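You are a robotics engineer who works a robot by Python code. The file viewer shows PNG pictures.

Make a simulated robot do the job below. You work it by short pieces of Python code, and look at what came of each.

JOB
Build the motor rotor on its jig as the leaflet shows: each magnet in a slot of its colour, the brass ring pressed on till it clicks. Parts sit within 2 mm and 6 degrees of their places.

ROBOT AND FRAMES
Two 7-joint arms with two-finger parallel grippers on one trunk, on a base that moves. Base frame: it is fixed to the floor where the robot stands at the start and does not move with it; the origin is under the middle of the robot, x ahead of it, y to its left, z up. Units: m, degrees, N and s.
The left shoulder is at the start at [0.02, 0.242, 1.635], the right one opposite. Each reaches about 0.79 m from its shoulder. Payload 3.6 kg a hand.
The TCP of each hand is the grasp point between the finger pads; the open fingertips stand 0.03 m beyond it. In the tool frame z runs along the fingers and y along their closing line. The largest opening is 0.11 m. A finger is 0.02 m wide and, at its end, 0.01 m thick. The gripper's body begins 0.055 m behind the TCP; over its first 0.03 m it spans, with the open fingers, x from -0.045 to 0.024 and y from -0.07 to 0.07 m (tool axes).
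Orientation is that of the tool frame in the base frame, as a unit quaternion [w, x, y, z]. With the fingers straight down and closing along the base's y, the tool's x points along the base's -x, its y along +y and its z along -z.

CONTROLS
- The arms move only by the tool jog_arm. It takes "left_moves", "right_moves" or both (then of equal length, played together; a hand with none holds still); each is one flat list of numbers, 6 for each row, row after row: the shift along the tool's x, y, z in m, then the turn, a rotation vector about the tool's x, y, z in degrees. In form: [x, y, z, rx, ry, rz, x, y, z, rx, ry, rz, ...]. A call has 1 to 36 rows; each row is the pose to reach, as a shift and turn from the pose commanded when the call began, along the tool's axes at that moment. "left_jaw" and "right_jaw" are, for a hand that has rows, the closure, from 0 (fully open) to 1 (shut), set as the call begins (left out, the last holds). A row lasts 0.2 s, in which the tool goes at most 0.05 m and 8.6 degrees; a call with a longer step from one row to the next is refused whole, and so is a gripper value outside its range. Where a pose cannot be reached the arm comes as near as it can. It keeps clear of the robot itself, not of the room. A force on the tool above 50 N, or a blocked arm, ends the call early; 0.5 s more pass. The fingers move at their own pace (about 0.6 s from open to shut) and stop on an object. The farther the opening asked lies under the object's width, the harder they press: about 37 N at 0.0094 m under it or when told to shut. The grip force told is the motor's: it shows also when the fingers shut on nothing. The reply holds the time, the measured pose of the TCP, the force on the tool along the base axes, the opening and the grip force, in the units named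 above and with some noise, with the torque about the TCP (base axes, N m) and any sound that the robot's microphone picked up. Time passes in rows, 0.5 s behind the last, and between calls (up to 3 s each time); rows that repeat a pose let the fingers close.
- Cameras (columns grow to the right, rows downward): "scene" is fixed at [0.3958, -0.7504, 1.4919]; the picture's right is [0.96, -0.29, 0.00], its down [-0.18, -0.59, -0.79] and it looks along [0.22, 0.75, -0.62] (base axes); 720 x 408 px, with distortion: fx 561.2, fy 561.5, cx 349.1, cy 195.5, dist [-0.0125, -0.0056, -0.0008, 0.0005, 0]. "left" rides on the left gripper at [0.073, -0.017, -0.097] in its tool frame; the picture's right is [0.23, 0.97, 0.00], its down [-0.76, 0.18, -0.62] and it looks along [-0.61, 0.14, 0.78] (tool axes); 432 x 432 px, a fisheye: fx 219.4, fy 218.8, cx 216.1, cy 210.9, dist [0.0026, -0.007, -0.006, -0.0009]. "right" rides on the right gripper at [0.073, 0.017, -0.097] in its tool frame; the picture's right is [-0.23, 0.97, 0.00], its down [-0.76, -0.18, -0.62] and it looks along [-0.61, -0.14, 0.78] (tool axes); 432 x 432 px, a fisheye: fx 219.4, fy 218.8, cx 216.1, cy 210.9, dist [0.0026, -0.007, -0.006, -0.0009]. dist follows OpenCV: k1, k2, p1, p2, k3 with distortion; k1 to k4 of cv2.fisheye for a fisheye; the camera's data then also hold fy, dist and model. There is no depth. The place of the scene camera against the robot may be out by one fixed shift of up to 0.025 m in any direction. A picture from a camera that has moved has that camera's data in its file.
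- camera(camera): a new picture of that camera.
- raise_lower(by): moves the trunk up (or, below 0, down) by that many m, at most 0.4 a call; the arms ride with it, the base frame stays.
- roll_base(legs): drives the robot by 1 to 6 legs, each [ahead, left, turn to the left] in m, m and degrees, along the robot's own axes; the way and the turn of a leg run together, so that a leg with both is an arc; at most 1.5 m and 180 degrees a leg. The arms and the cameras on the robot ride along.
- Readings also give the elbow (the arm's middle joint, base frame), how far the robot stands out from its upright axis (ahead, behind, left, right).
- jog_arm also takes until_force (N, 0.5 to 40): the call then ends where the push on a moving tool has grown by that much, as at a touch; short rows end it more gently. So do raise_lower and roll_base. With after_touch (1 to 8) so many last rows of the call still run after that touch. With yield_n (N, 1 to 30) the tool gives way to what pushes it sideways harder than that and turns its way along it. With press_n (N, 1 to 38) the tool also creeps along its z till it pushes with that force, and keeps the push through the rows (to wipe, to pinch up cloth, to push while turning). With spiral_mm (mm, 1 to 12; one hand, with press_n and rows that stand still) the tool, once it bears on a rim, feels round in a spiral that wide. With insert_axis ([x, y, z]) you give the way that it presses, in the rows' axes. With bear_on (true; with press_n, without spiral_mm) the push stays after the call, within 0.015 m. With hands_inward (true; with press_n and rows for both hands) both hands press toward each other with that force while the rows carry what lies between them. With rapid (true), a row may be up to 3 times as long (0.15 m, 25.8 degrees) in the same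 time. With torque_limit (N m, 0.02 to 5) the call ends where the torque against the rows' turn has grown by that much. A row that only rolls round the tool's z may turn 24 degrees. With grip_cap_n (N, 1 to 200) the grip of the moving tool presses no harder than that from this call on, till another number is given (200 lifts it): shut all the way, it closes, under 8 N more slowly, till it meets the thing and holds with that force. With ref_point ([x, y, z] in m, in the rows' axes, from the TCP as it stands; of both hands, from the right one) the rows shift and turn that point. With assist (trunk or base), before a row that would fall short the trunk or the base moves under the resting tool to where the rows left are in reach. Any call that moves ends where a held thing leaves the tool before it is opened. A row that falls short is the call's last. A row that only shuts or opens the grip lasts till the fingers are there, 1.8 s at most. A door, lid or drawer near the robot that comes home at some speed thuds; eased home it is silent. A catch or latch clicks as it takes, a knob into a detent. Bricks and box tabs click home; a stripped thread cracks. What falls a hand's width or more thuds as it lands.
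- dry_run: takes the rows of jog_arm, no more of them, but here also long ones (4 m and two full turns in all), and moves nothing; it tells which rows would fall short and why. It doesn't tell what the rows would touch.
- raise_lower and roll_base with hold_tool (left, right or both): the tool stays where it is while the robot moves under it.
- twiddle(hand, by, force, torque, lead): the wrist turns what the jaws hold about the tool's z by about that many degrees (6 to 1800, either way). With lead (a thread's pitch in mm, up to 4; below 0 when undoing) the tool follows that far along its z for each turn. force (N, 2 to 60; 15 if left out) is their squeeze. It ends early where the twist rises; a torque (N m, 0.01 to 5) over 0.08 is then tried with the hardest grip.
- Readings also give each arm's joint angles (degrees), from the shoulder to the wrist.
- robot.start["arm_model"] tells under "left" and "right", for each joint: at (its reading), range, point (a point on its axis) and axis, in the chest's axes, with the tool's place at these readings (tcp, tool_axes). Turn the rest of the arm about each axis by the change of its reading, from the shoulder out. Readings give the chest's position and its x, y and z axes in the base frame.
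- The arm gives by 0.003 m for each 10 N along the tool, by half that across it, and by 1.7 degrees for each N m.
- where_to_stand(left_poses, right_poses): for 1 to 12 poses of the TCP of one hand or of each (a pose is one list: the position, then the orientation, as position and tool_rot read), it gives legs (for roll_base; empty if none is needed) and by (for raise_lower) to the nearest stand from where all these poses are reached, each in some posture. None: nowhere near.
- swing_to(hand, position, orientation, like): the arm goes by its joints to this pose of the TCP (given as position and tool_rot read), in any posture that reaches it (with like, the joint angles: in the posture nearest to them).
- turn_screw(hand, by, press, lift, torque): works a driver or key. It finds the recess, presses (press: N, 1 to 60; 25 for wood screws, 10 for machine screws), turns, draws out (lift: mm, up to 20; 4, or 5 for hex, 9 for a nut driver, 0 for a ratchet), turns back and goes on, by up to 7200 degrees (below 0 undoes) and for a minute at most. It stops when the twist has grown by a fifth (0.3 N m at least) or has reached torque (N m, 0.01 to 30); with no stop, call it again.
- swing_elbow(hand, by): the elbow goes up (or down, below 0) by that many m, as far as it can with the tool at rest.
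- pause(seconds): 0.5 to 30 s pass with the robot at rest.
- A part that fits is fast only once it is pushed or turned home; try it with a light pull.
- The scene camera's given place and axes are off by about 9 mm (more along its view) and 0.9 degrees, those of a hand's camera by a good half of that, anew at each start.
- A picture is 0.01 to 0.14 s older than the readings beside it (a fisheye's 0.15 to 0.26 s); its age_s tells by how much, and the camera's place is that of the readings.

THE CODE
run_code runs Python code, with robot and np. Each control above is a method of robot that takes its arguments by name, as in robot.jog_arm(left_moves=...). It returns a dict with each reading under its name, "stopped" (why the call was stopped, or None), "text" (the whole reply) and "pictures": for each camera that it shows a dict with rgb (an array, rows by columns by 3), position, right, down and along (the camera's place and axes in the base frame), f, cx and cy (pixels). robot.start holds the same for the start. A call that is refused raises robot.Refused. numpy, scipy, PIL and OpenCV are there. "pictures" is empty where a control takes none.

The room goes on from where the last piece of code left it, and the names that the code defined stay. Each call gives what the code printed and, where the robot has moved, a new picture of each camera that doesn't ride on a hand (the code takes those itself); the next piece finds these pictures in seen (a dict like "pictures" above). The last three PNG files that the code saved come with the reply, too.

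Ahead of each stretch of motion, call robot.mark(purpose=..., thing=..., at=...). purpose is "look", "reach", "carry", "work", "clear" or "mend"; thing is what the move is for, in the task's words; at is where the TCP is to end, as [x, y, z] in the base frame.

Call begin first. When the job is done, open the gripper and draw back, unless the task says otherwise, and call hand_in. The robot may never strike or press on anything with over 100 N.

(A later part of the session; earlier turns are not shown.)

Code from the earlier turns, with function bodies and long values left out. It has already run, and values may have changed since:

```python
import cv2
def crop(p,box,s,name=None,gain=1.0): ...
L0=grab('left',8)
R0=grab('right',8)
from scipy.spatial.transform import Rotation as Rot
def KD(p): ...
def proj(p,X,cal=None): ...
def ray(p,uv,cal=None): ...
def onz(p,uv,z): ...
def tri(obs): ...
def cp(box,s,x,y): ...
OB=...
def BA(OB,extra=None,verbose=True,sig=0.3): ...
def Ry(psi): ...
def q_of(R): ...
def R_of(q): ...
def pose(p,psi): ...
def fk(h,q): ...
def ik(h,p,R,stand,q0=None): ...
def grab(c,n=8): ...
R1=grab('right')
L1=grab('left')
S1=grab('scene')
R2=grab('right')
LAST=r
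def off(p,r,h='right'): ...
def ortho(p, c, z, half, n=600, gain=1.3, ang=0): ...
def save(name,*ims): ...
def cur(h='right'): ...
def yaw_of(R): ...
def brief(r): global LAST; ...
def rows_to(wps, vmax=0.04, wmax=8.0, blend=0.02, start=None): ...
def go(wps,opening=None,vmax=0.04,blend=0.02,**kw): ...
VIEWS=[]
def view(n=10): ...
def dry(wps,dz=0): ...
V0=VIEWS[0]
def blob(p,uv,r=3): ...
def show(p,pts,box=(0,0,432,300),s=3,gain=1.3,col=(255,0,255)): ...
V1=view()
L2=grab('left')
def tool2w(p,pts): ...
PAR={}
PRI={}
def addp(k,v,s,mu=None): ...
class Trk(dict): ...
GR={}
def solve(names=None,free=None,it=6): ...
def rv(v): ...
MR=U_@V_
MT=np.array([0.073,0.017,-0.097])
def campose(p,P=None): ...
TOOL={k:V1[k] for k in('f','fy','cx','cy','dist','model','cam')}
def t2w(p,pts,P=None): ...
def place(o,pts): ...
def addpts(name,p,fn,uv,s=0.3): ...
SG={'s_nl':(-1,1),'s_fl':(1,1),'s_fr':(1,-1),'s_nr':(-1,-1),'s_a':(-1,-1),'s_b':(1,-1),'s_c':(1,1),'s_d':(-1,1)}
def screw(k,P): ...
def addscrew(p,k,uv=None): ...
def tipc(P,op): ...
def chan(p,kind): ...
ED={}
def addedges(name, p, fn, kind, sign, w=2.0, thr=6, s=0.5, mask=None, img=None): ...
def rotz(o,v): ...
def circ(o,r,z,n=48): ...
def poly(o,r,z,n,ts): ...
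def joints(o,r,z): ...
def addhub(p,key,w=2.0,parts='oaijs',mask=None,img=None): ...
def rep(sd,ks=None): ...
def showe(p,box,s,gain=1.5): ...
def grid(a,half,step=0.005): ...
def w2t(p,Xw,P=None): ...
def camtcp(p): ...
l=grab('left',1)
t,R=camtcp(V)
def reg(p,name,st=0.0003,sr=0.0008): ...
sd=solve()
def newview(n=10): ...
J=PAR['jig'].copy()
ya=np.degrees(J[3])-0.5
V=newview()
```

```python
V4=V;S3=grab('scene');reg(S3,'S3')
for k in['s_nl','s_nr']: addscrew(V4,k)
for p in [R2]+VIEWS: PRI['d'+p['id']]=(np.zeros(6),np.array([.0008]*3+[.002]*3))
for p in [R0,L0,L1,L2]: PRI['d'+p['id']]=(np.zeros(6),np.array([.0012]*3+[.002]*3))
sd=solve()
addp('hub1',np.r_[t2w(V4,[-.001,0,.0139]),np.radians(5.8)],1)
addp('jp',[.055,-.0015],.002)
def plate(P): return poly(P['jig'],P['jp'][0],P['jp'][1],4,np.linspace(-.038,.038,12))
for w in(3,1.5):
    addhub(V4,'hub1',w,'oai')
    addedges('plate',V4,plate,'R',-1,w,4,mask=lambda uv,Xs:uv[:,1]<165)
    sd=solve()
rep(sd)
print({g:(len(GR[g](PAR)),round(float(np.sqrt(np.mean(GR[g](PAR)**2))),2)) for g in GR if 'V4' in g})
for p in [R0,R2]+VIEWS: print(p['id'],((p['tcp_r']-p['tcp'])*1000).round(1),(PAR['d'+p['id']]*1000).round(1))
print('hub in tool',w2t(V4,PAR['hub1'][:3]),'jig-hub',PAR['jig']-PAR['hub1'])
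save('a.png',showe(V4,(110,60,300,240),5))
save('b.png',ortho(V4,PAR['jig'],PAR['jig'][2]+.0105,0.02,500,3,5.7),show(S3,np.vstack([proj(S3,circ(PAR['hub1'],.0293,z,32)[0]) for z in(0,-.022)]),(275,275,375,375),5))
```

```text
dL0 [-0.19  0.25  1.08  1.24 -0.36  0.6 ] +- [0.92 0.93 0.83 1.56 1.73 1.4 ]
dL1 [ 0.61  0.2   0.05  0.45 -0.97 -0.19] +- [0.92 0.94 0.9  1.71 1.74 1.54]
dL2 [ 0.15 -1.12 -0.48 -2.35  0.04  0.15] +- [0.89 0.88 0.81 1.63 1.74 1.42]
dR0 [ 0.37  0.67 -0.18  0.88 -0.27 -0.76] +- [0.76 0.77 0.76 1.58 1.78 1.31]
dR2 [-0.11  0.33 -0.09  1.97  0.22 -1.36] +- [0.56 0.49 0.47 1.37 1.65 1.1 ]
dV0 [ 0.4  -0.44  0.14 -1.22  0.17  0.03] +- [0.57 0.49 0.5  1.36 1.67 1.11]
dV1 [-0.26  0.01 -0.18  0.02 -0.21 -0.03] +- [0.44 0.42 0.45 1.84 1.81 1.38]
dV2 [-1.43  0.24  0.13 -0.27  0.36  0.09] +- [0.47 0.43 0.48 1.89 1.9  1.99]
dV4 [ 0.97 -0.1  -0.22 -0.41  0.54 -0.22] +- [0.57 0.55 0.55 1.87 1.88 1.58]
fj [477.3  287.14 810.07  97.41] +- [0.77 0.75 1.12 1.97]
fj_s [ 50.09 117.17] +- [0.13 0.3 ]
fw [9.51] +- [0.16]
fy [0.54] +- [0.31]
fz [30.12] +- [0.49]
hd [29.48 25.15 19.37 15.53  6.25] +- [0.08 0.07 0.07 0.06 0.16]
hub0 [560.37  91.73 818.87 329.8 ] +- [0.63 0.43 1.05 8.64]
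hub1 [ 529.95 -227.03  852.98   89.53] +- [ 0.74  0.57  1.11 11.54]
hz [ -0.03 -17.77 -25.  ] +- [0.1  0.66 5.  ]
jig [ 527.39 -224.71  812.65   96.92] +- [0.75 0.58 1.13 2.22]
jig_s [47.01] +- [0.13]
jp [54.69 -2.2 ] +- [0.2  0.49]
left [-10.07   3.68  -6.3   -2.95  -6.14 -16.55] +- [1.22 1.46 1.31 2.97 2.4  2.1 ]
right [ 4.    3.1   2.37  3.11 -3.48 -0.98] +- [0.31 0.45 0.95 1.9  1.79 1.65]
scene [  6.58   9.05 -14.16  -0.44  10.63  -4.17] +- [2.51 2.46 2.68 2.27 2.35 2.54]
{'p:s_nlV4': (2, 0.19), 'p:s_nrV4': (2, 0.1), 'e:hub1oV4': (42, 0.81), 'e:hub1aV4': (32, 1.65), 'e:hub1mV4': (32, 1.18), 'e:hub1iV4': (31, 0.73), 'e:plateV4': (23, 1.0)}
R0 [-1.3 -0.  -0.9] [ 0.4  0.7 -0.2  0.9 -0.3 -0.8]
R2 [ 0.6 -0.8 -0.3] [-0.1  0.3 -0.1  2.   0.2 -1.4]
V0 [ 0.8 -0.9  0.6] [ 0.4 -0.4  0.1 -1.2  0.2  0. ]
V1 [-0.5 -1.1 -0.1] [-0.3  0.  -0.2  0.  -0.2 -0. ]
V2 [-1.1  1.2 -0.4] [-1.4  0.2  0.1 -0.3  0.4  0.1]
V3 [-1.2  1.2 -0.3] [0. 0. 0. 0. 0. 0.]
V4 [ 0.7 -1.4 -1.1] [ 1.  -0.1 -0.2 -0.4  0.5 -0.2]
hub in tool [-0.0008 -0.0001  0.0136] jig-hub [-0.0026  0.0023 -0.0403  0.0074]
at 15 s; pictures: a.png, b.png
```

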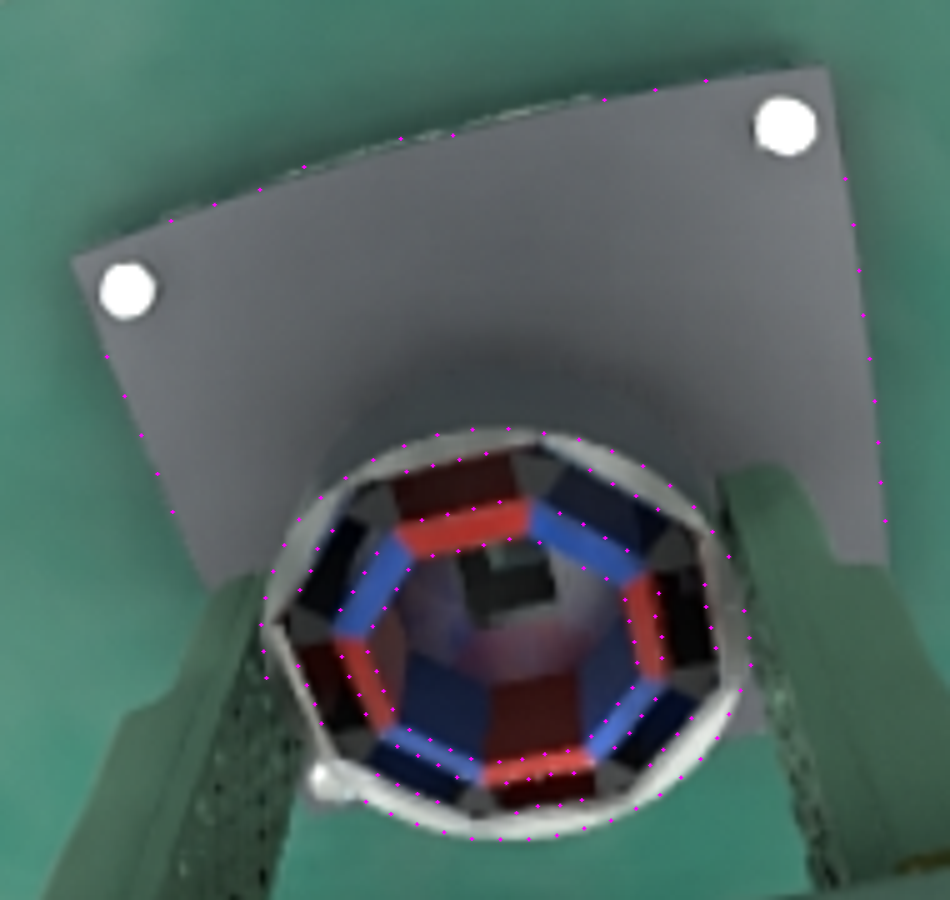

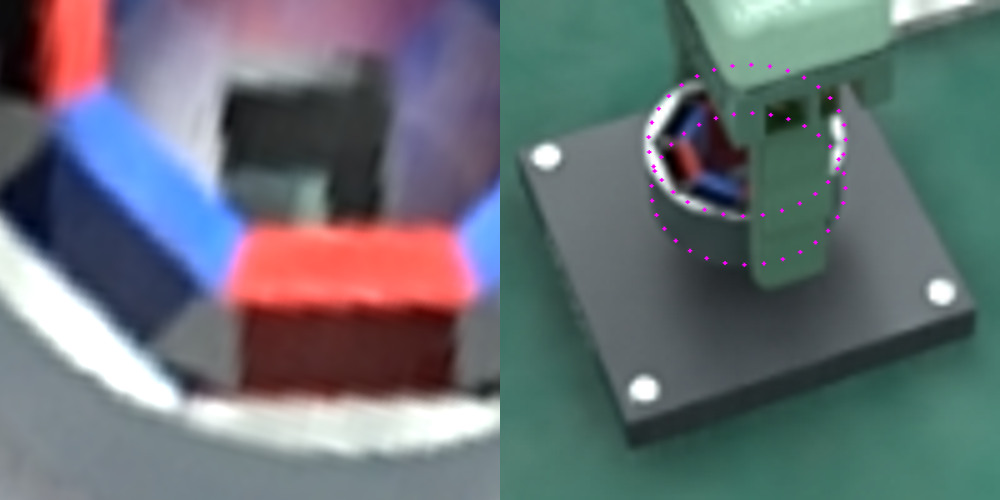

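```python
def reg(p,name,st=0.0007,sr=0.0015):
    p['id']=name;R=np.stack([p['right'],p['down'],p['along']],1);U,_,Vt=np.linalg.svd(R);p['R0']=U@Vt;p['t0']=np.array(p['position'])
    if p['cam']=='right':
        t,R=camtcp(p);p['tcp_c']=t;p['tcp']=(t+p['tcp_r'])/2
        Rr=p.get('R_r',Ry(yaw_of(R)));p['R']=Rot.from_matrix([R,Rr]).mean().as_matrix()
        p['R0']=p['R']@MR;p['t0']=p['tcp']+p['R']@MT
    if p['cam']!='scene': addp('d'+name,np.zeros(6),np.array([st]*3+[sr]*3))
for p in [R0,R2]+VIEWS: reg(p,p['id'])
def newview(n=10):
    p=grab('right',n);p['tcp_r'],p['R_r']=cur();p['open']=LAST['right_opening'];p['q']=LAST['right_joint angles'];VIEWS.append(p);reg(p,'V%d'%(len(VIEWS)-1))
    print(p['id'],'mean',p['tcp'],'yaw %.2f'%yaw_of(p['R']),'tilt',p['R'][:2,2],'cam-read',((p['tcp_c']-p['tcp_r'])*1000).round(1));return p
def rel(steps,opening=None,**kw):
    R=Ry(yaw_of(cur()[1]));rows=[]
    for s in steps: rows+=list(R.T@np.array(s[:3],float))+[0,0,-(s[3] if len(s)>3 else 0)]
    if opening is not None: kw['right_jaw']=float(np.clip(1-opening/0.11,0,1))
    return brief(robot.jog_arm(right_moves=[float(v) for v in rows],**kw))
solve()
rel([[-.0024,.0022,-.004,.2]])
V=newview()
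for k in['s_nl','s_nr']: addscrew(V,k)
solve()
addp('hub2',np.r_[t2w(V,[-.0008,0,.0137]),np.radians(5.6)],1)
for w in(2,1.5):
    addhub(V,'hub2',w,'oi');addedges('plate',V,plate,'R',-1,w,4,mask=lambda uv,Xs:uv[:,1]<165);sd=solve()
rep(sd,['jig','hub2','right','d'+V['id']])
print('hub in tool',w2t(V,PAR['hub2'][:3]),'jig-hub',PAR['jig']-PAR['hub2'])
save('b.png',grid(ortho(V,PAR['jig'],PAR['jig'][2]+.0105,0.02,600,3,5.6),.02,.006),grid(ortho(V,PAR['jig'],PAR['hub2'][2]-.018,0.02,600,3,5.6),.02,.006))
save('a.png',grid(ortho(V,PAR['jig'],PAR['hub2'][2],0.032,800,2,5.6),.032,.005))
```

```text
t 15.0 p [ 0.5272 -0.2253  0.8616] yaw 5.39 z [ 0.0001 -0.002 ] F [0.3, 0.3, -1.5] T [0.0, 0.01, -0.04] open 0.0578 27.4 q [-7.5, 12.8, 19.5, 97.6, 52.3, -113.3, 39.6] chest 1.3698 L [0.4025, 0.3039, 0.9335] None ["right joints allow a turn about the tool's z of: [80.0, -240.0]"]
V5 mean [ 0.5271 -0.2245  0.862 ] yaw 5.35 tilt [ 0.0014 -0.0024] cam-read [-0.3  1.6  0.8]
jig [ 527.   -224.38  812.18   96.51] +- [0.64 0.42 1.06 1.86]
hub2 [ 528.65 -226.57  848.94   86.47] +- [ 0.63  0.42  1.05 13.65]
right [ 3.82  3.1   2.59  3.43 -2.64  0.69] +- [0.26 0.42 0.94 1.57 1.47 1.42]
dV5 [ 0.64 -1.95  0.4  -0.66  0.11 -0.21] +- [0.41 0.39 0.42 1.44 1.45 1.26]
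hub in tool [-0.0009 -0.0002  0.0135] jig-hub [-0.0016  0.0022 -0.0368  0.01  ]
at 15 s; pictures: scene, b.png, a.png
```

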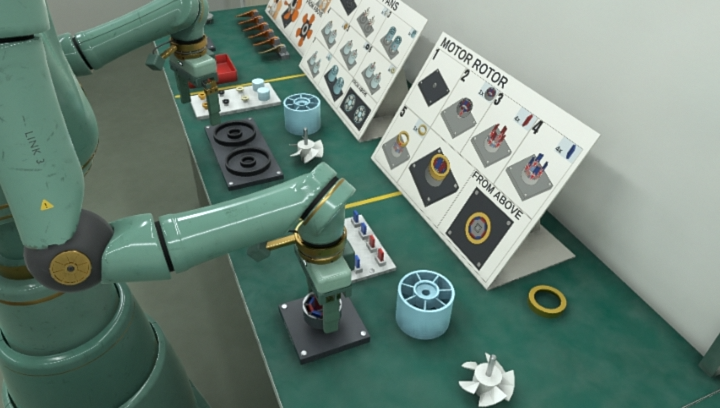

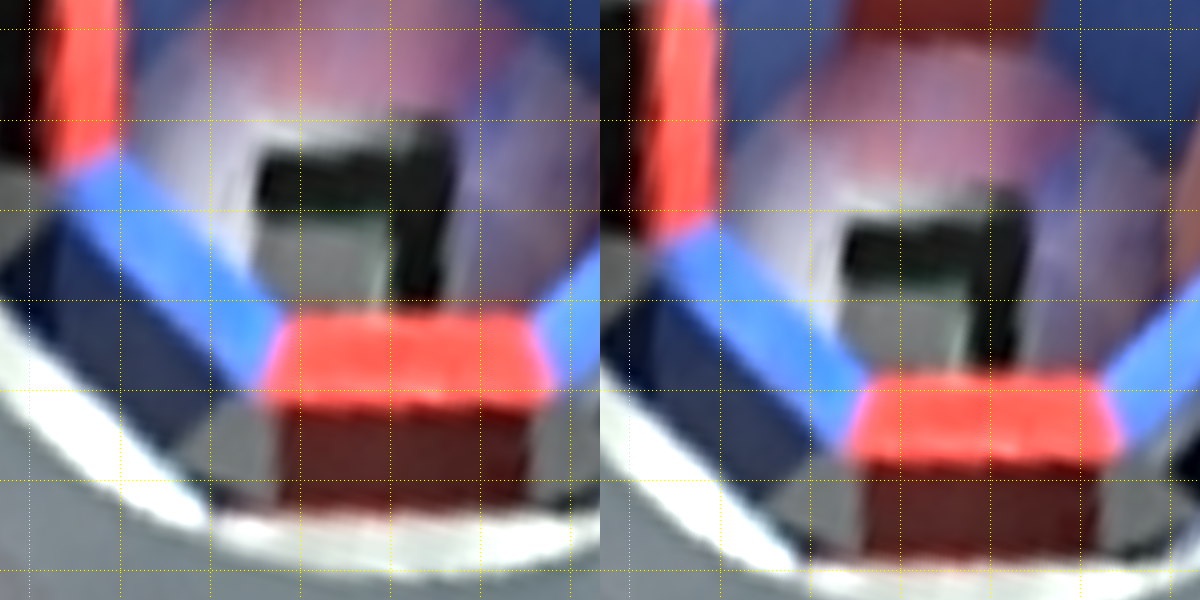

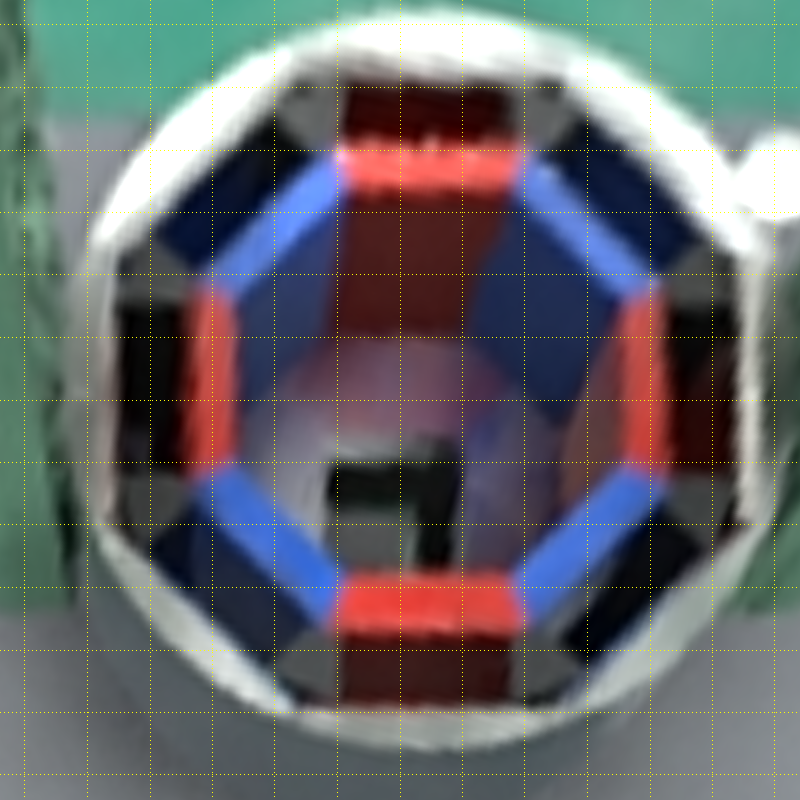

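```python
V5=V;V=newview();print(V['age_s'],np.abs(V['rgb']-V5['rgb']).mean(),np.abs(V['rgb']-V5['rgb']).max())
for p in(V4,V5,V): print([blob(p,blob(p,proj(p,screw(k,PAR)),10),8) for k in['s_nl','s_nr']])
print(robot.camera(camera='right')['text'])
```

```text
V6 mean [ 0.5271 -0.2245  0.862 ] yaw 5.35 tilt [ 0.0014 -0.0024] cam-read [-0.3  1.6  0.8]
0.191 4.811166123685414 16.0
[array([266.6907,  84.7816]), array([134.8944, 117.6496])]
[array([267.8637,  86.7396]), array([133.4618, 120.2981])]
[array([267.869 ,  86.7406]), array([133.4641, 120.2948])]
taken
at 15 s; pictures: none, as the robot has not moved
```

```python
for i in range(10):
    p=grab('right',1);print(p['age_s'],blob(p,(267.9,86.7),8),blob(p,(133.5,120.3),8),p['rgb'].mean().round(1))
print(LAST['text'])
```

```text
0.191 [267.8654  86.7394] [133.4613 120.3062] 71.1
0.191 [267.8606  86.741 ] [133.4634 120.2984] 68.3
0.191 [267.867   86.7433] [133.462  120.2953] 67.1
0.191 [267.8713  86.7385] [133.463  120.2926] 65.3
0.191 [267.8697  86.7399] [133.4642 120.2934] 63.0
0.191 [267.8697  86.7389] [133.4639 120.2988] 61.8
0.191 [267.8649  86.7406] [133.4613 120.2957] 67.9
0.191 [267.8734  86.7417] [133.4624 120.2954] 65.3
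0.191 [267.8698  86.7427] [133.4618 120.2952] 65.7
0.191 [267.8687  86.7386] [133.4666 120.2966] 63.4
clock: 15.0
left_position: [0.4025, 0.3039, 0.9335]
left_tool_rot: [-0.001, -0.215, 0.977, 0.0]
left_ft_force: [0.3, -0.2, 0.2]
left_torque: [-0.02, 0.01, -0.03]
left_opening: 0.11
left_grasp_force: 0.0
left_joint angles: [13.3, -6.4, -15.9, 93.4, 47.2, -134.7, 66.2]
left_elbow: [0.1253, 0.2637, 1.0699]
right_position: [0.5272, -0.2253, 0.8616]
right_tool_rot: [0.0, -0.047, 0.999, -0.001]
right_ft_force: [0.3, 0.3, -1.5]
right_torque: [0.0, 0.01, -0.04]
right_opening: 0.0578
right_grasp_force: 27.4
right_joint angles: [-7.5, 12.8, 19.5, 97.6, 52.3, -113.3, 39.6]
right_elbow: [0.2393, -0.2545, 1.0654]
right joints allow a turn about the tool's z of: [80.0, -240.0]
trunk travel left (down, up): [-0.483, 0.28]
robot x, y, heading: [0.0967, 0.0304, 25.0]
stands out: [0.451, 0.321, 0.301, 0.474]
chest position: [0.1064, 0.0365, 1.3698]
chest axes: [[0.9066, 0.4207, -0.0338], [-0.421, 0.9071, 0.0001], [0.0307, 0.0141, 0.9994]]
at 15 s; pictures: none, as the robot has not moved
```

```python
brief(robot.pause(seconds=0.5))
V=newview();print(V['age_s'],blob(V,(267.9,86.7),8),blob(V,(133.5,120.3),8))
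```

```text
t 15.5 p [ 0.5272 -0.2251  0.8618] yaw 5.39 z [ 0.0001 -0.002 ] F [-0.5, -0.3, -2.1] T [-0.03, -0.02, -0.01] open 0.0578 27.6 q [-7.5, 12.8, 19.6, 97.6, 52.3, -113.3, 39.6] chest 1.3698 L [0.4025, 0.3038, 0.9336] None []
V7 mean [ 0.5271 -0.2243  0.8622] yaw 5.36 tilt [ 0.0014 -0.0018] cam-read [-0.2  1.6  0.8]
0.202 [266.1538  89.7014] [130.8128 123.7216]
at 16 s; pictures: scene
```

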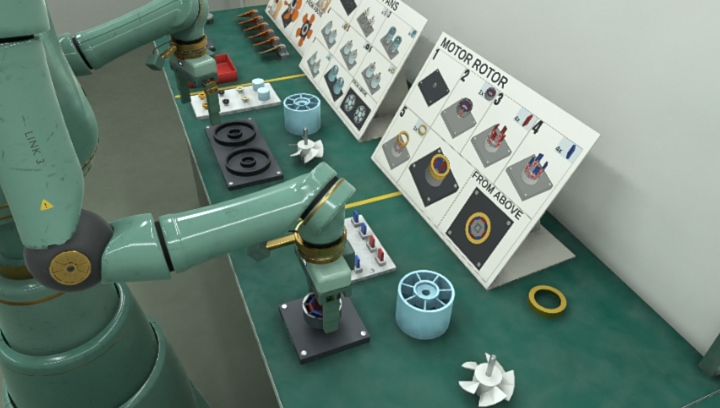

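```python
for n_ in['V0','V1','V2','V4']: PRI['d'+n_]=(np.zeros(6),np.array([.001]*3+[.003]*3))
PRI['dV5']=(np.zeros(6),np.array([.003]*3+[.01]*3))
for k in['s_nl','s_nr']: addscrew(V,k)
solve()
addp('hub3',np.r_[t2w(V,[-.0008,0,.0137]),np.radians(5.6)],1)
for w in(2,1.5):
    addhub(V,'hub3',w,'oi');addedges('plate',V,plate,'R',-1,w,4,mask=lambda uv,Xs:uv[:,1]<165);sd=solve()
rep(sd,['jig','hub3','right','d'+V['id']])
print('hub in tool',w2t(V,PAR['hub3'][:3]),'jig-hub',PAR['jig']-PAR['hub3'])
save('b.png',grid(ortho(V,PAR['jig'],PAR['jig'][2]+.0105,0.02,600,3,5.6),.02,.006),grid(ortho(V,PAR['jig'],PAR['hub3'][2]-.018,0.02,600,3,5.6),.02,.006))
```

```text
jig [ 527.66 -224.59  813.03   98.42] +- [0.67 0.46 1.09 2.03]
hub3 [ 527.58 -225.07  847.92   90.94] +- [ 0.66  0.45  1.07 13.62]
right [ 3.73  2.95  2.48  2.17 -1.79 -0.94] +- [0.28 0.43 0.94 1.7  1.62 1.55]
dV7 [-0.41 -0.7  -1.02 -0.21  0.11 -0.15] +- [0.45 0.43 0.46 1.44 1.45 1.27]
hub in tool [-0.0008 -0.0001  0.0133] jig-hub [ 0.0001  0.0005 -0.0349  0.0075]
at 16 s; pictures: b.png
```

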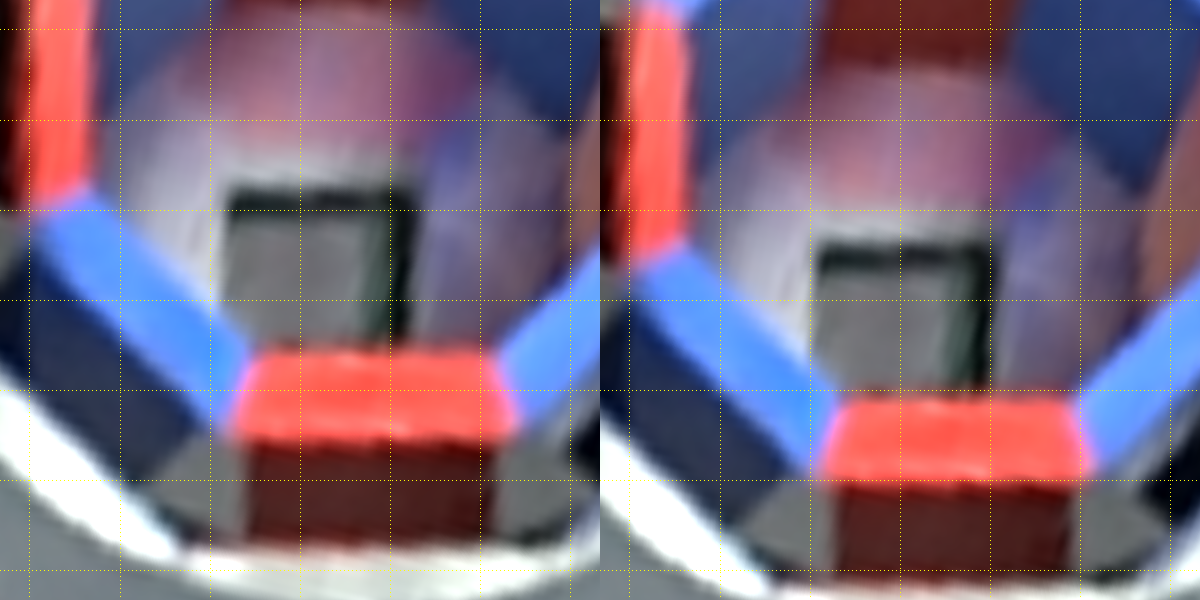

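```python
z0=cur()[0][2]
rel([[.0001,.0005,-z,.2] for z in(.0005,.002,.004,.007,.010,.013,.015,.017,.019)],until_force=8)
print('down',z0-cur()[0][2])
```

```text
t 18.1 p [ 0.5277 -0.2242  0.8452] yaw 5.39 z [ 0.0001 -0.002 ] F [-0.8, 0.2, -0.5] T [-0.02, -0.02, 0.02] open 0.0578 27.5 q [-7.3, 13.2, 18.3, 94.2, 50.1, -108.7, 37.6] chest 1.3697 L [0.4023, 0.3039, 0.9336] stopped in row 9 (right hand): the force on the tool changed by as much as was asked; the commanded pose now lies on the row's line, as far along as the tool got ["right joints allow a turn about the tool's z of: [80.0, -230.0]", "stopped in row 9 (right hand): the force on the tool changed by as much as was asked; the commanded pose now lies on the row's line, as far along as the tool got"]
down 0.01660000000000006
at 18 s; pictures: scene
```

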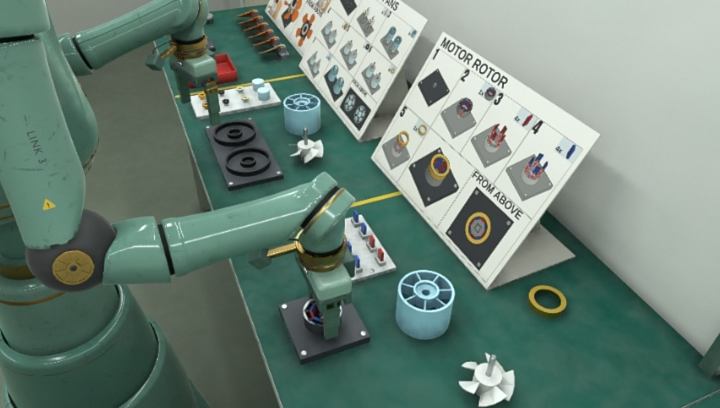

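```python
V=newview();S4=grab('scene');reg(S4,'S4')
PRI['d'+V['id']]=(np.zeros(6),np.array([.001]*3+[.003]*3))
for k in['s_nl','s_nr']: addscrew(V,k)
solve()
addp('hub4',np.r_[t2w(V,[-.0008,0,.0135]),np.radians(5.6)],1)
for w in(2,1.5):
    addhub(V,'hub4',w,'oi');addedges('plate',V,plate,'R',-1,w,4,mask=lambda uv,Xs:uv[:,1]<165);sd=solve()
rep(sd,['jig','hub4','jp','right','d'+V['id']])
print('hub in tool',w2t(V,PAR['hub4'][:3]),'jig-hub',PAR['jig']-PAR['hub4'])
crop(V,(110,80,310,250),5,'a.png',1.6);crop(S4,(275,275,375,375),7,'b.png',1.6)
```

```text
V8 mean [ 0.5279 -0.2241  0.8461] yaw 5.38 tilt [ 0.0014 -0.0022] cam-read [0.4 0.2 1.8]
jig [ 527.69 -224.53  813.22   98.78] +- [0.64 0.43 1.07 1.96]
hub4 [ 528.43 -224.37  831.98   90.39] +- [ 0.64  0.43  1.07 13.87]
jp [54.49 -2.07] +- [0.15 0.23]
right [ 3.73  2.97  2.5   2.29 -1.77 -1.03] +- [0.28 0.42 0.94 1.63 1.57 1.52]
dV8 [-0.38 -0.17 -0.81  0.43  0.96 -1.21] +- [0.43 0.42 0.45 2.63 2.67 1.74]
hub in tool [-0.0009 -0.0001  0.0133] jig-hub [-0.0007 -0.0002 -0.0188  0.0084]
at 18 s; pictures: a.png, b.png
```

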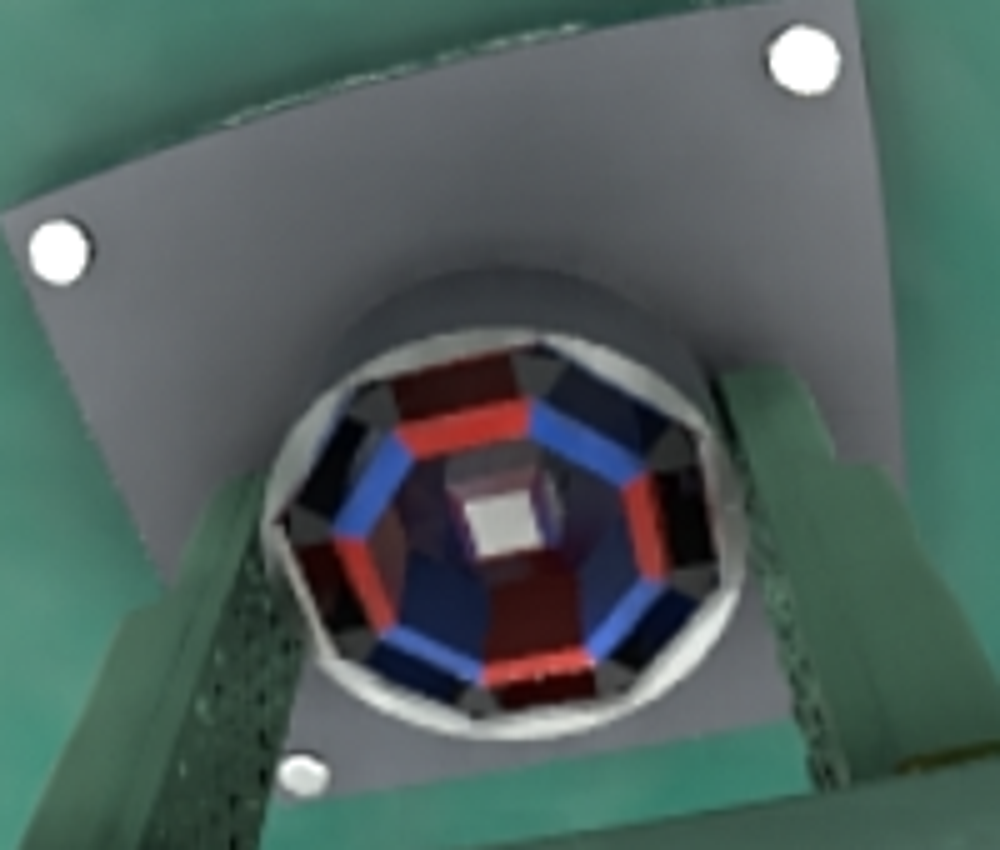

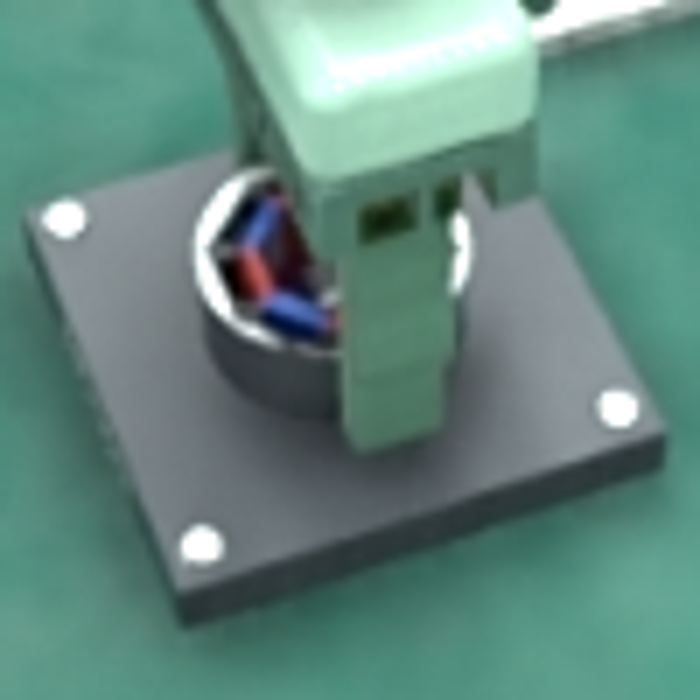

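```python
addscrew(V,'s_fr')
addp('tray',[.628,-.072,.833,.1],1);addp('tg',[.0225,.036],.002)
def mpos(i,P): 
    t=P['tray'];return np.r_[place(t,[(-1 if i<4 else 1)*P['tg'][0],(i%4-1.5)*P['tg'][1],0]),t[3]]
for k in OB:
    if k[0]=='m':
        for p,uv in OB[k]: addpts(k,p,lambda P,i=int(k[1]):mpos(i,P)[:3],uv,0.7)
sd=solve();rep(sd,['tray','tg'])
def boxpts(o,a,b,h): return place(o,[[sx*a,sy*b,z] for sx in(-1,1) for sy in(-1,1) for z in(0,-h)])
allm=lambda:np.vstack([boxpts(mpos(i,PAR),.0025,.006,.02) for i in range(8)])
save('a.png',show(V1,proj(V1,allm()),(10,155,130,245),10))
save('b.png',show(V,proj(V,allm()),(310,180,430,270),8))
save('c.png',show(S1,proj(S1,allm()),(315,205,400,285),10))
```

```text
tray [628.09 -74.44 833.66 106.29] +- [ 0.91  0.86  1.37 10.76]
tg [22.21 35.9 ] +- [0.44 0.46]
at 18 s; pictures: a.png, b.png, c.png
```

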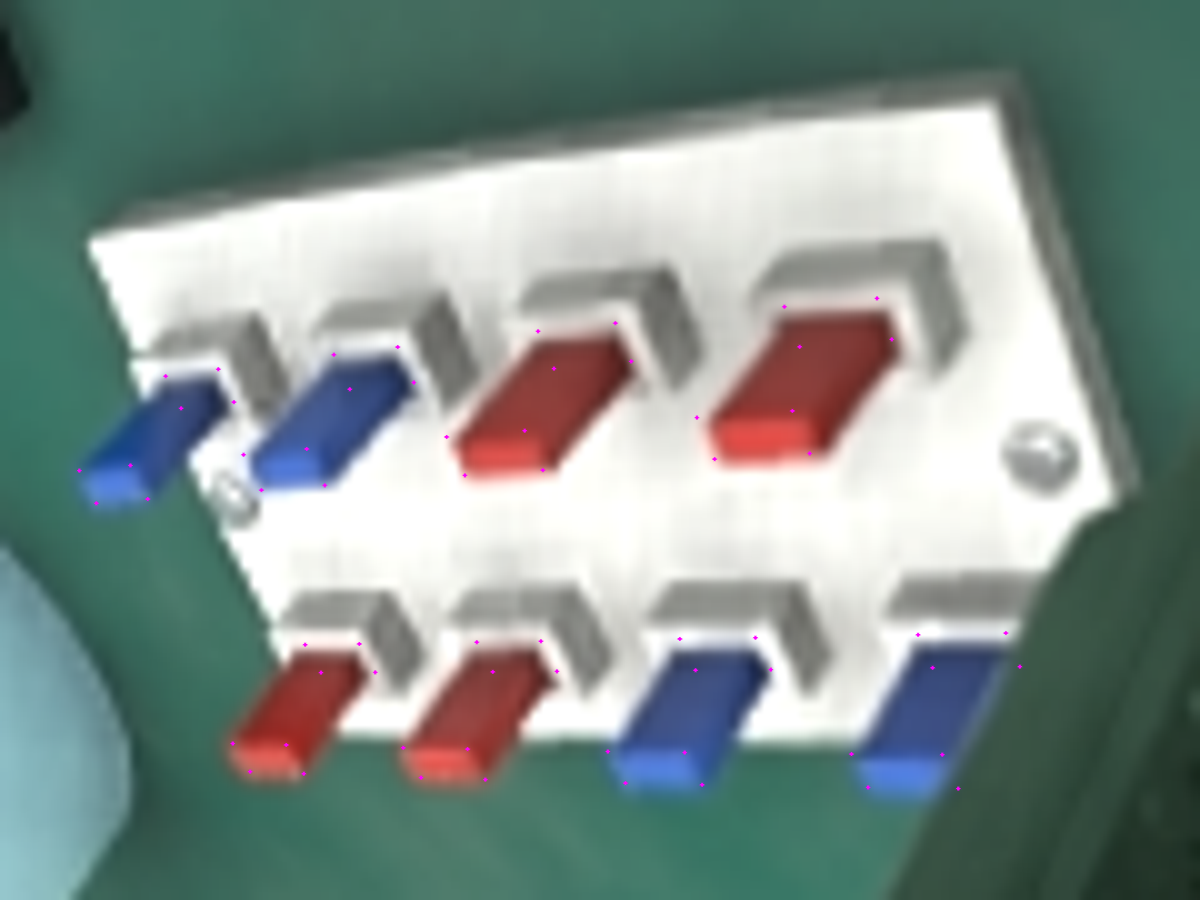

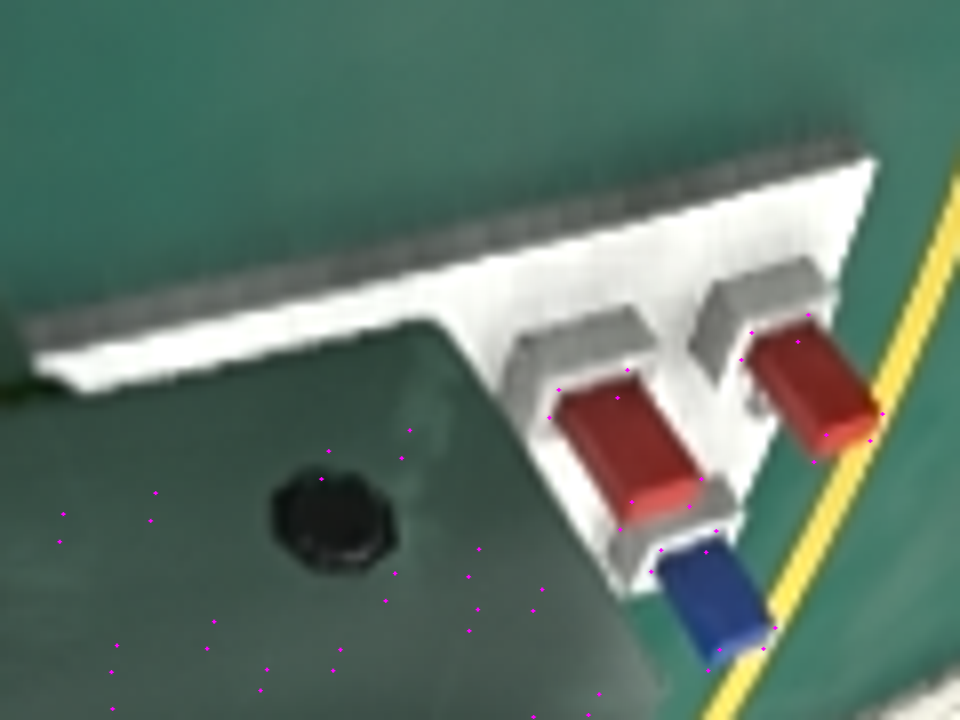

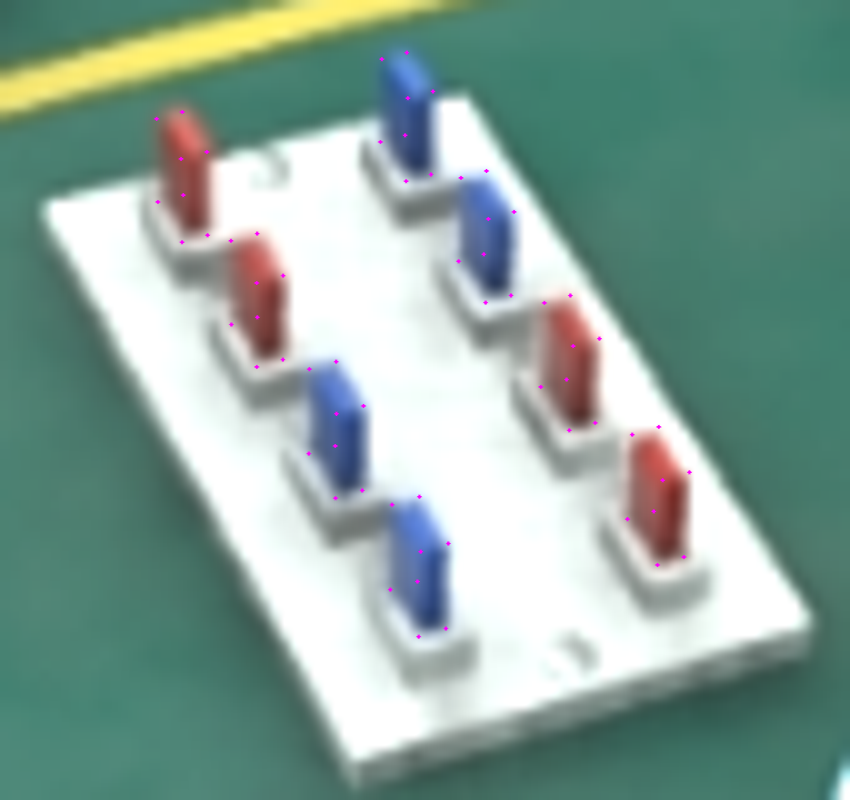

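```python
p0=cur()[0]
robot.mark(purpose='clear',thing='rotor hub',at=[float(p0[0]),float(p0[1]),0.879])
rel([[0,0,0],[0,0,.004],[0,0,.018],[0,0,.034]],opening=0.072)
m=mpos(2,PAR);m[1]+=.001;ym=90+np.degrees(m[3])
robot.mark(purpose='reach',thing='red magnet',at=[float(m[0]),float(m[1]),0.855])
go([([m[0]-.01,m[1]-.02,0.884],ym-8),([m[0],m[1],0.872],ym)],opening=0.022)
def settle(): brief(robot.pause(seconds=0.5));return newview(6)
V=settle()
save('a.png',show(V,np.vstack([proj(V,allm()),[proj(V,screw(k,PAR)) for k in SG if len(k)==4]]),(0,0,432,320),3,1.3))
```

```text
t 19.5 p [ 0.5275 -0.2235  0.88  ] yaw 5.39 z [ 0.0021 -0.0019] F [0.0, 0.7, 0.4] T [-0.01, 0.03, -0.02] open 0.0727 0.1 q [-7.4, 12.3, 20.7, 101.2, 54.9, -118.7, 42.2] chest 1.3698 L [0.4024, 0.3039, 0.9335] None ["right joints allow a turn about the tool's z of: [80.0, -240.0]"]
t 22.5 p [ 0.6029 -0.0588  0.8732] yaw 96.65 z [ 0.0045 -0.004 ] F [-0.4, 0.0, 0.2] T [0.03, -0.02, 0.01] open 0.0213 0.1 q [17.2, 19.9, -16.4, 79.7, 57.7, -109.0, -25.0] chest 1.3698 L [0.4024, 0.3038, 0.9335] None ["right joints allow a turn about the tool's z of: [160.0, -160.0]"]
t 23.0 p [ 0.6029 -0.0586  0.8733] yaw 96.48 z [ 0.0073 -0.0038] F [-0.7, -0.5, 0.4] T [-0.01, -0.03, -0.03] open 0.0213 0.1 q [17.2, 19.9, -16.4, 79.8, 57.7, -109.0, -25.0] chest 1.3698 L [0.4024, 0.3039, 0.9335] None []
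V9 mean [ 0.6028 -0.0579  0.8737] yaw 96.41 tilt [ 0.006 -0.002] cam-read [-0.2  1.4  0.7]
at 23 s; pictures: scene, a.png
```

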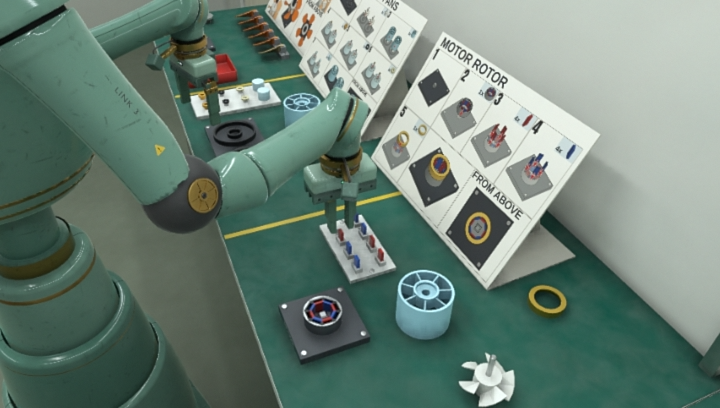

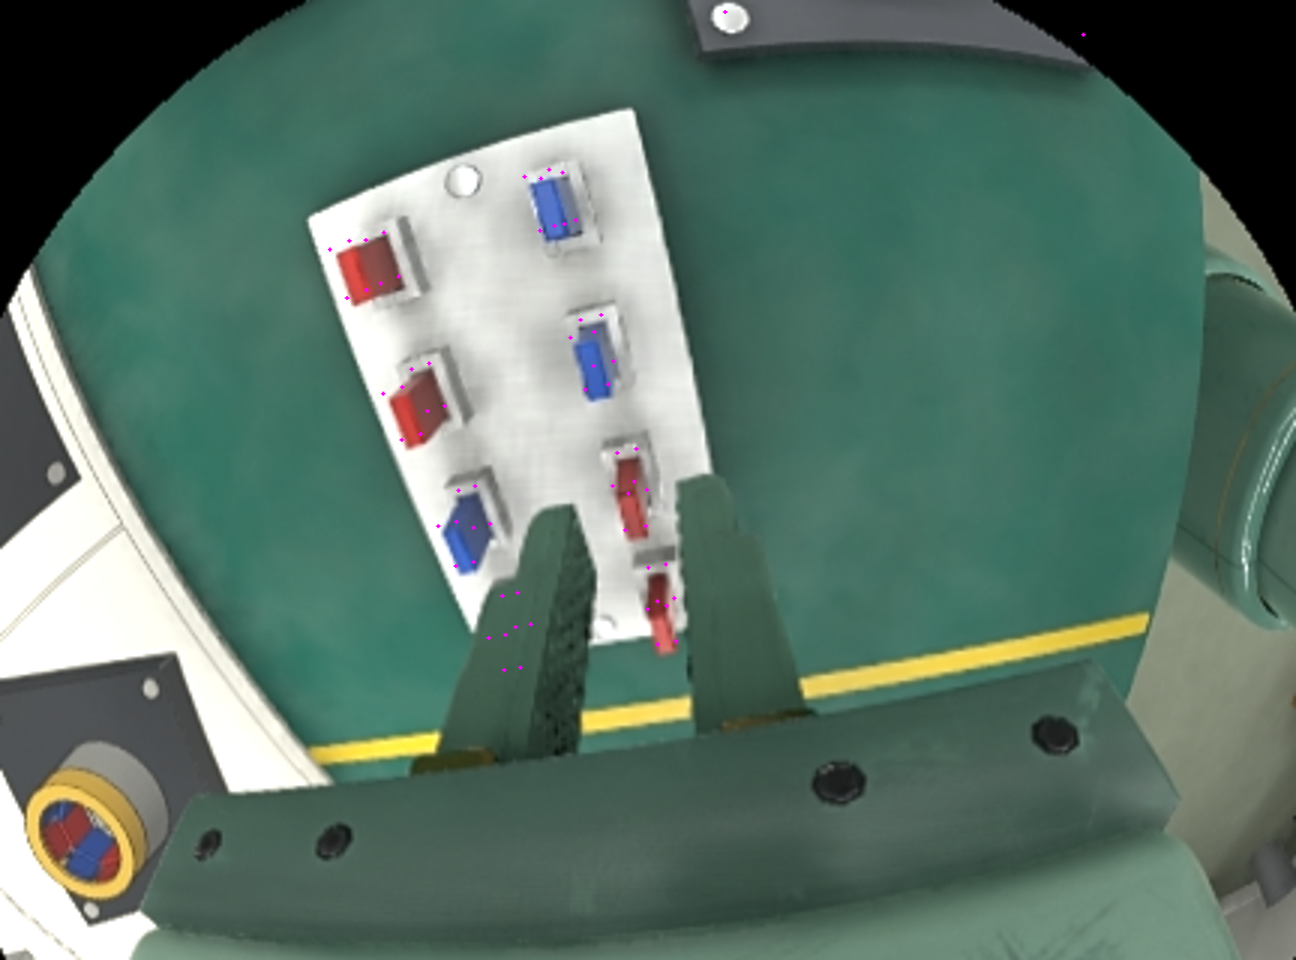

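```python
def handmask(op,dil=2):
    m=np.zeros((432,432),np.uint8)
    for sy in(-1,1):
        for (z0,z1,th,hw) in[(0.03,0.0,0.0105,0.0098),(0.003,-0.06,0.015,0.012)]:
            pts=[[sx*hw,sy*(op/2+d),z] for sx in(-1,1) for d in(0.0003,th) for z in np.linspace(z0,z1,4)]
            cv2.fillConvexPoly(m,cv2.convexHull(proj(TOOL,pts).round().astype(np.int32)),1)
    cv2.fillPoly(m,[np.array([[40,330],[62,265],[130,258],[240,243],[366,220],[395,266],[432,340],[432,432],[30,432]],np.int32)],1)
    return cv2.dilate(m,np.ones((2*dil+1,2*dil+1),np.uint8)) if dil else m
def free(p,dil=2):
    if p['cam']!='right': return lambda uv,Xs:np.ones(len(uv),bool)
    m=handmask(p.get('open',0.11),dil)
    def f(uv,Xs):
        i=np.clip(uv.round().astype(int),0,431);return (m[i[:,1],i[:,0]]==0)&(np.hypot(*(uv-[216,211]).T)<232)&(uv.min(1)>4)&(uv.max(1)<427)
    return f
addp('md',[.0025,.0063],.001);addp('tp',[.043,.081,-.029],.004)
def rect(o,a,b,z,na,nb,fr=.85):
    pts=[];O=[]
    for s in(1,-1):
        for t in np.linspace(-fr,fr,nb) if nb>1 else[0]: pts.append([s*a,t*b,z]);O.append([s,0,0])
        for t in np.linspace(-fr,fr,na) if na>1 else[0]: pts.append([t*a,s*b,z]);O.append([0,s,0])
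    O=np.array(O,float);return place(o,pts),rotz(o,np.cross([0,0,1],O)),rotz(o,O)
def addtray(p,w):
    f=free(p);occ=proj(p,np.array([mpos(i,PAR)[:3]-[0,0,z] for i in range(8) for z in(0,.01,.02)]));sc=p['f']/np.linalg.norm(p['t0']-PAR['tray'][:3])
    return addedges('tray',p,lambda P:rect(P['tray'],*P['tp'],6,10),'R',-1,w,12,0.6,mask=lambda uv,Xs:f(uv,Xs)&(np.linalg.norm(uv[:,None]-occ[None],axis=2).min(1)>0.008*sc+1))
for i in range(8): addp('dm%d'%i,[0,0,0,0],np.array([.0005,.0005,.0001,.015]))
def mp(i,P): return mpos(i,P)+P['dm%d'%i]
def addmag(p,i,w):
    f=free(p,1);fn=lambda P:rect(mp(i,P),*P['md'],0,1,3,.5);Xs,_,O=fn(PAR);t=campose(p)[0];v=t-Xs;c=(O*v).sum(1)/np.linalg.norm(v,axis=1)
    ch='R' if i in(2,3,4,5) else 'B'
    return [addedges('ms%d'%i,p,fn,'G',1,w,8,.4,mask=lambda uv,X_:f(uv,X_)&(c<0)),addedges('mt%d'%i,p,fn,ch,-1,w,5,.4,mask=lambda uv,X_:f(uv,X_)&(c>0.12))]
for g in list(GR):
    if g.startswith('p:m'): del GR[g]
V9=V;V8=VIEWS[8];V7=VIEWS[7];addscrew(V9,'s_fl')
for w in(4,2):
    for p in(V9,V1,V0,R2,S1,V7,R0): addtray(p,w)
    solve(free=[k for k in PAR if k not in('tp',)] if w==4 else None,it=4)
for w in(2.5,1.5):
    for i in range(8):
        addmag(V9,i,w)
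        if i in(1,2,3): addmag(V1,i,w)
        if i in(0,1,2,4,5,6): addmag(S1,i,1.2)
    sd=solve(it=4)
rep(sd,['tray','tg','tp','md','right','jig','dV9','dV1','dV7']+['dm%d'%i for i in range(7)])
save('a.png',showe(V9,(90,25,260,230),5))
print('m2 in tool',w2t(V9,mp(2,PAR)[:3]))
```

```text
tray [628.19 -73.7  833.89  98.64] +- [0.51 0.45 0.92 2.76]
tg [22.05 35.93] +- [0.21 0.22]
tp [ 42.75  76.88 -28.36] +- [0.14 0.46 0.34]
md [2.09 6.36] +- [0.04 0.09]
right [ 3.69  3.02  1.64  2.05 -1.15 -1.29] +- [0.26 0.41 0.81 1.47 1.44 1.46]
jig [ 527.19 -224.14  814.23   99.22] +- [0.51 0.39 0.92 1.92]
dV9 [ 0.12 -1.06 -0.63 -0.05 -0.74  0.24] +- [0.45 0.45 0.44 1.46 1.44 1.23]
dV1 [-0.26  0.52  0.25  2.1   0.07  0.15] +- [0.46 0.42 0.42 1.89 2.36 1.28]
dV7 [-0.35 -0.42 -0.64  0.37  0.02  0.07] +- [0.39 0.38 0.39 1.32 1.41 1.16]
dm0 [-0.11  0.05 -0.    0.9 ] +- [ 0.26  0.34  0.1  13.84]
dm1 [ 0.08 -0.19  0.   -2.78] +- [ 0.24  0.26  0.1  13.87]
dm2 [ 0.04 -0.06  0.   -3.27] +- [ 0.25  0.3   0.1  14.03]
dm3 [-0.09  0.04 -0.01  0.72] +- [ 0.29  0.41  0.1  14.64]
dm4 [-0.09  0.08  0.    2.96] +- [ 0.28  0.34  0.1  14.33]
dm5 [-0.07  0.37  0.   -4.24] +- [ 0.27  0.28  0.1  14.41]
dm6 [-0.06  0.5   0.01  1.12] +- [ 0.29  0.33  0.1  14.4 ]
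m2 in tool [-0.0008 -0.0014  0.0392]
at 23 s; pictures: a.png
```

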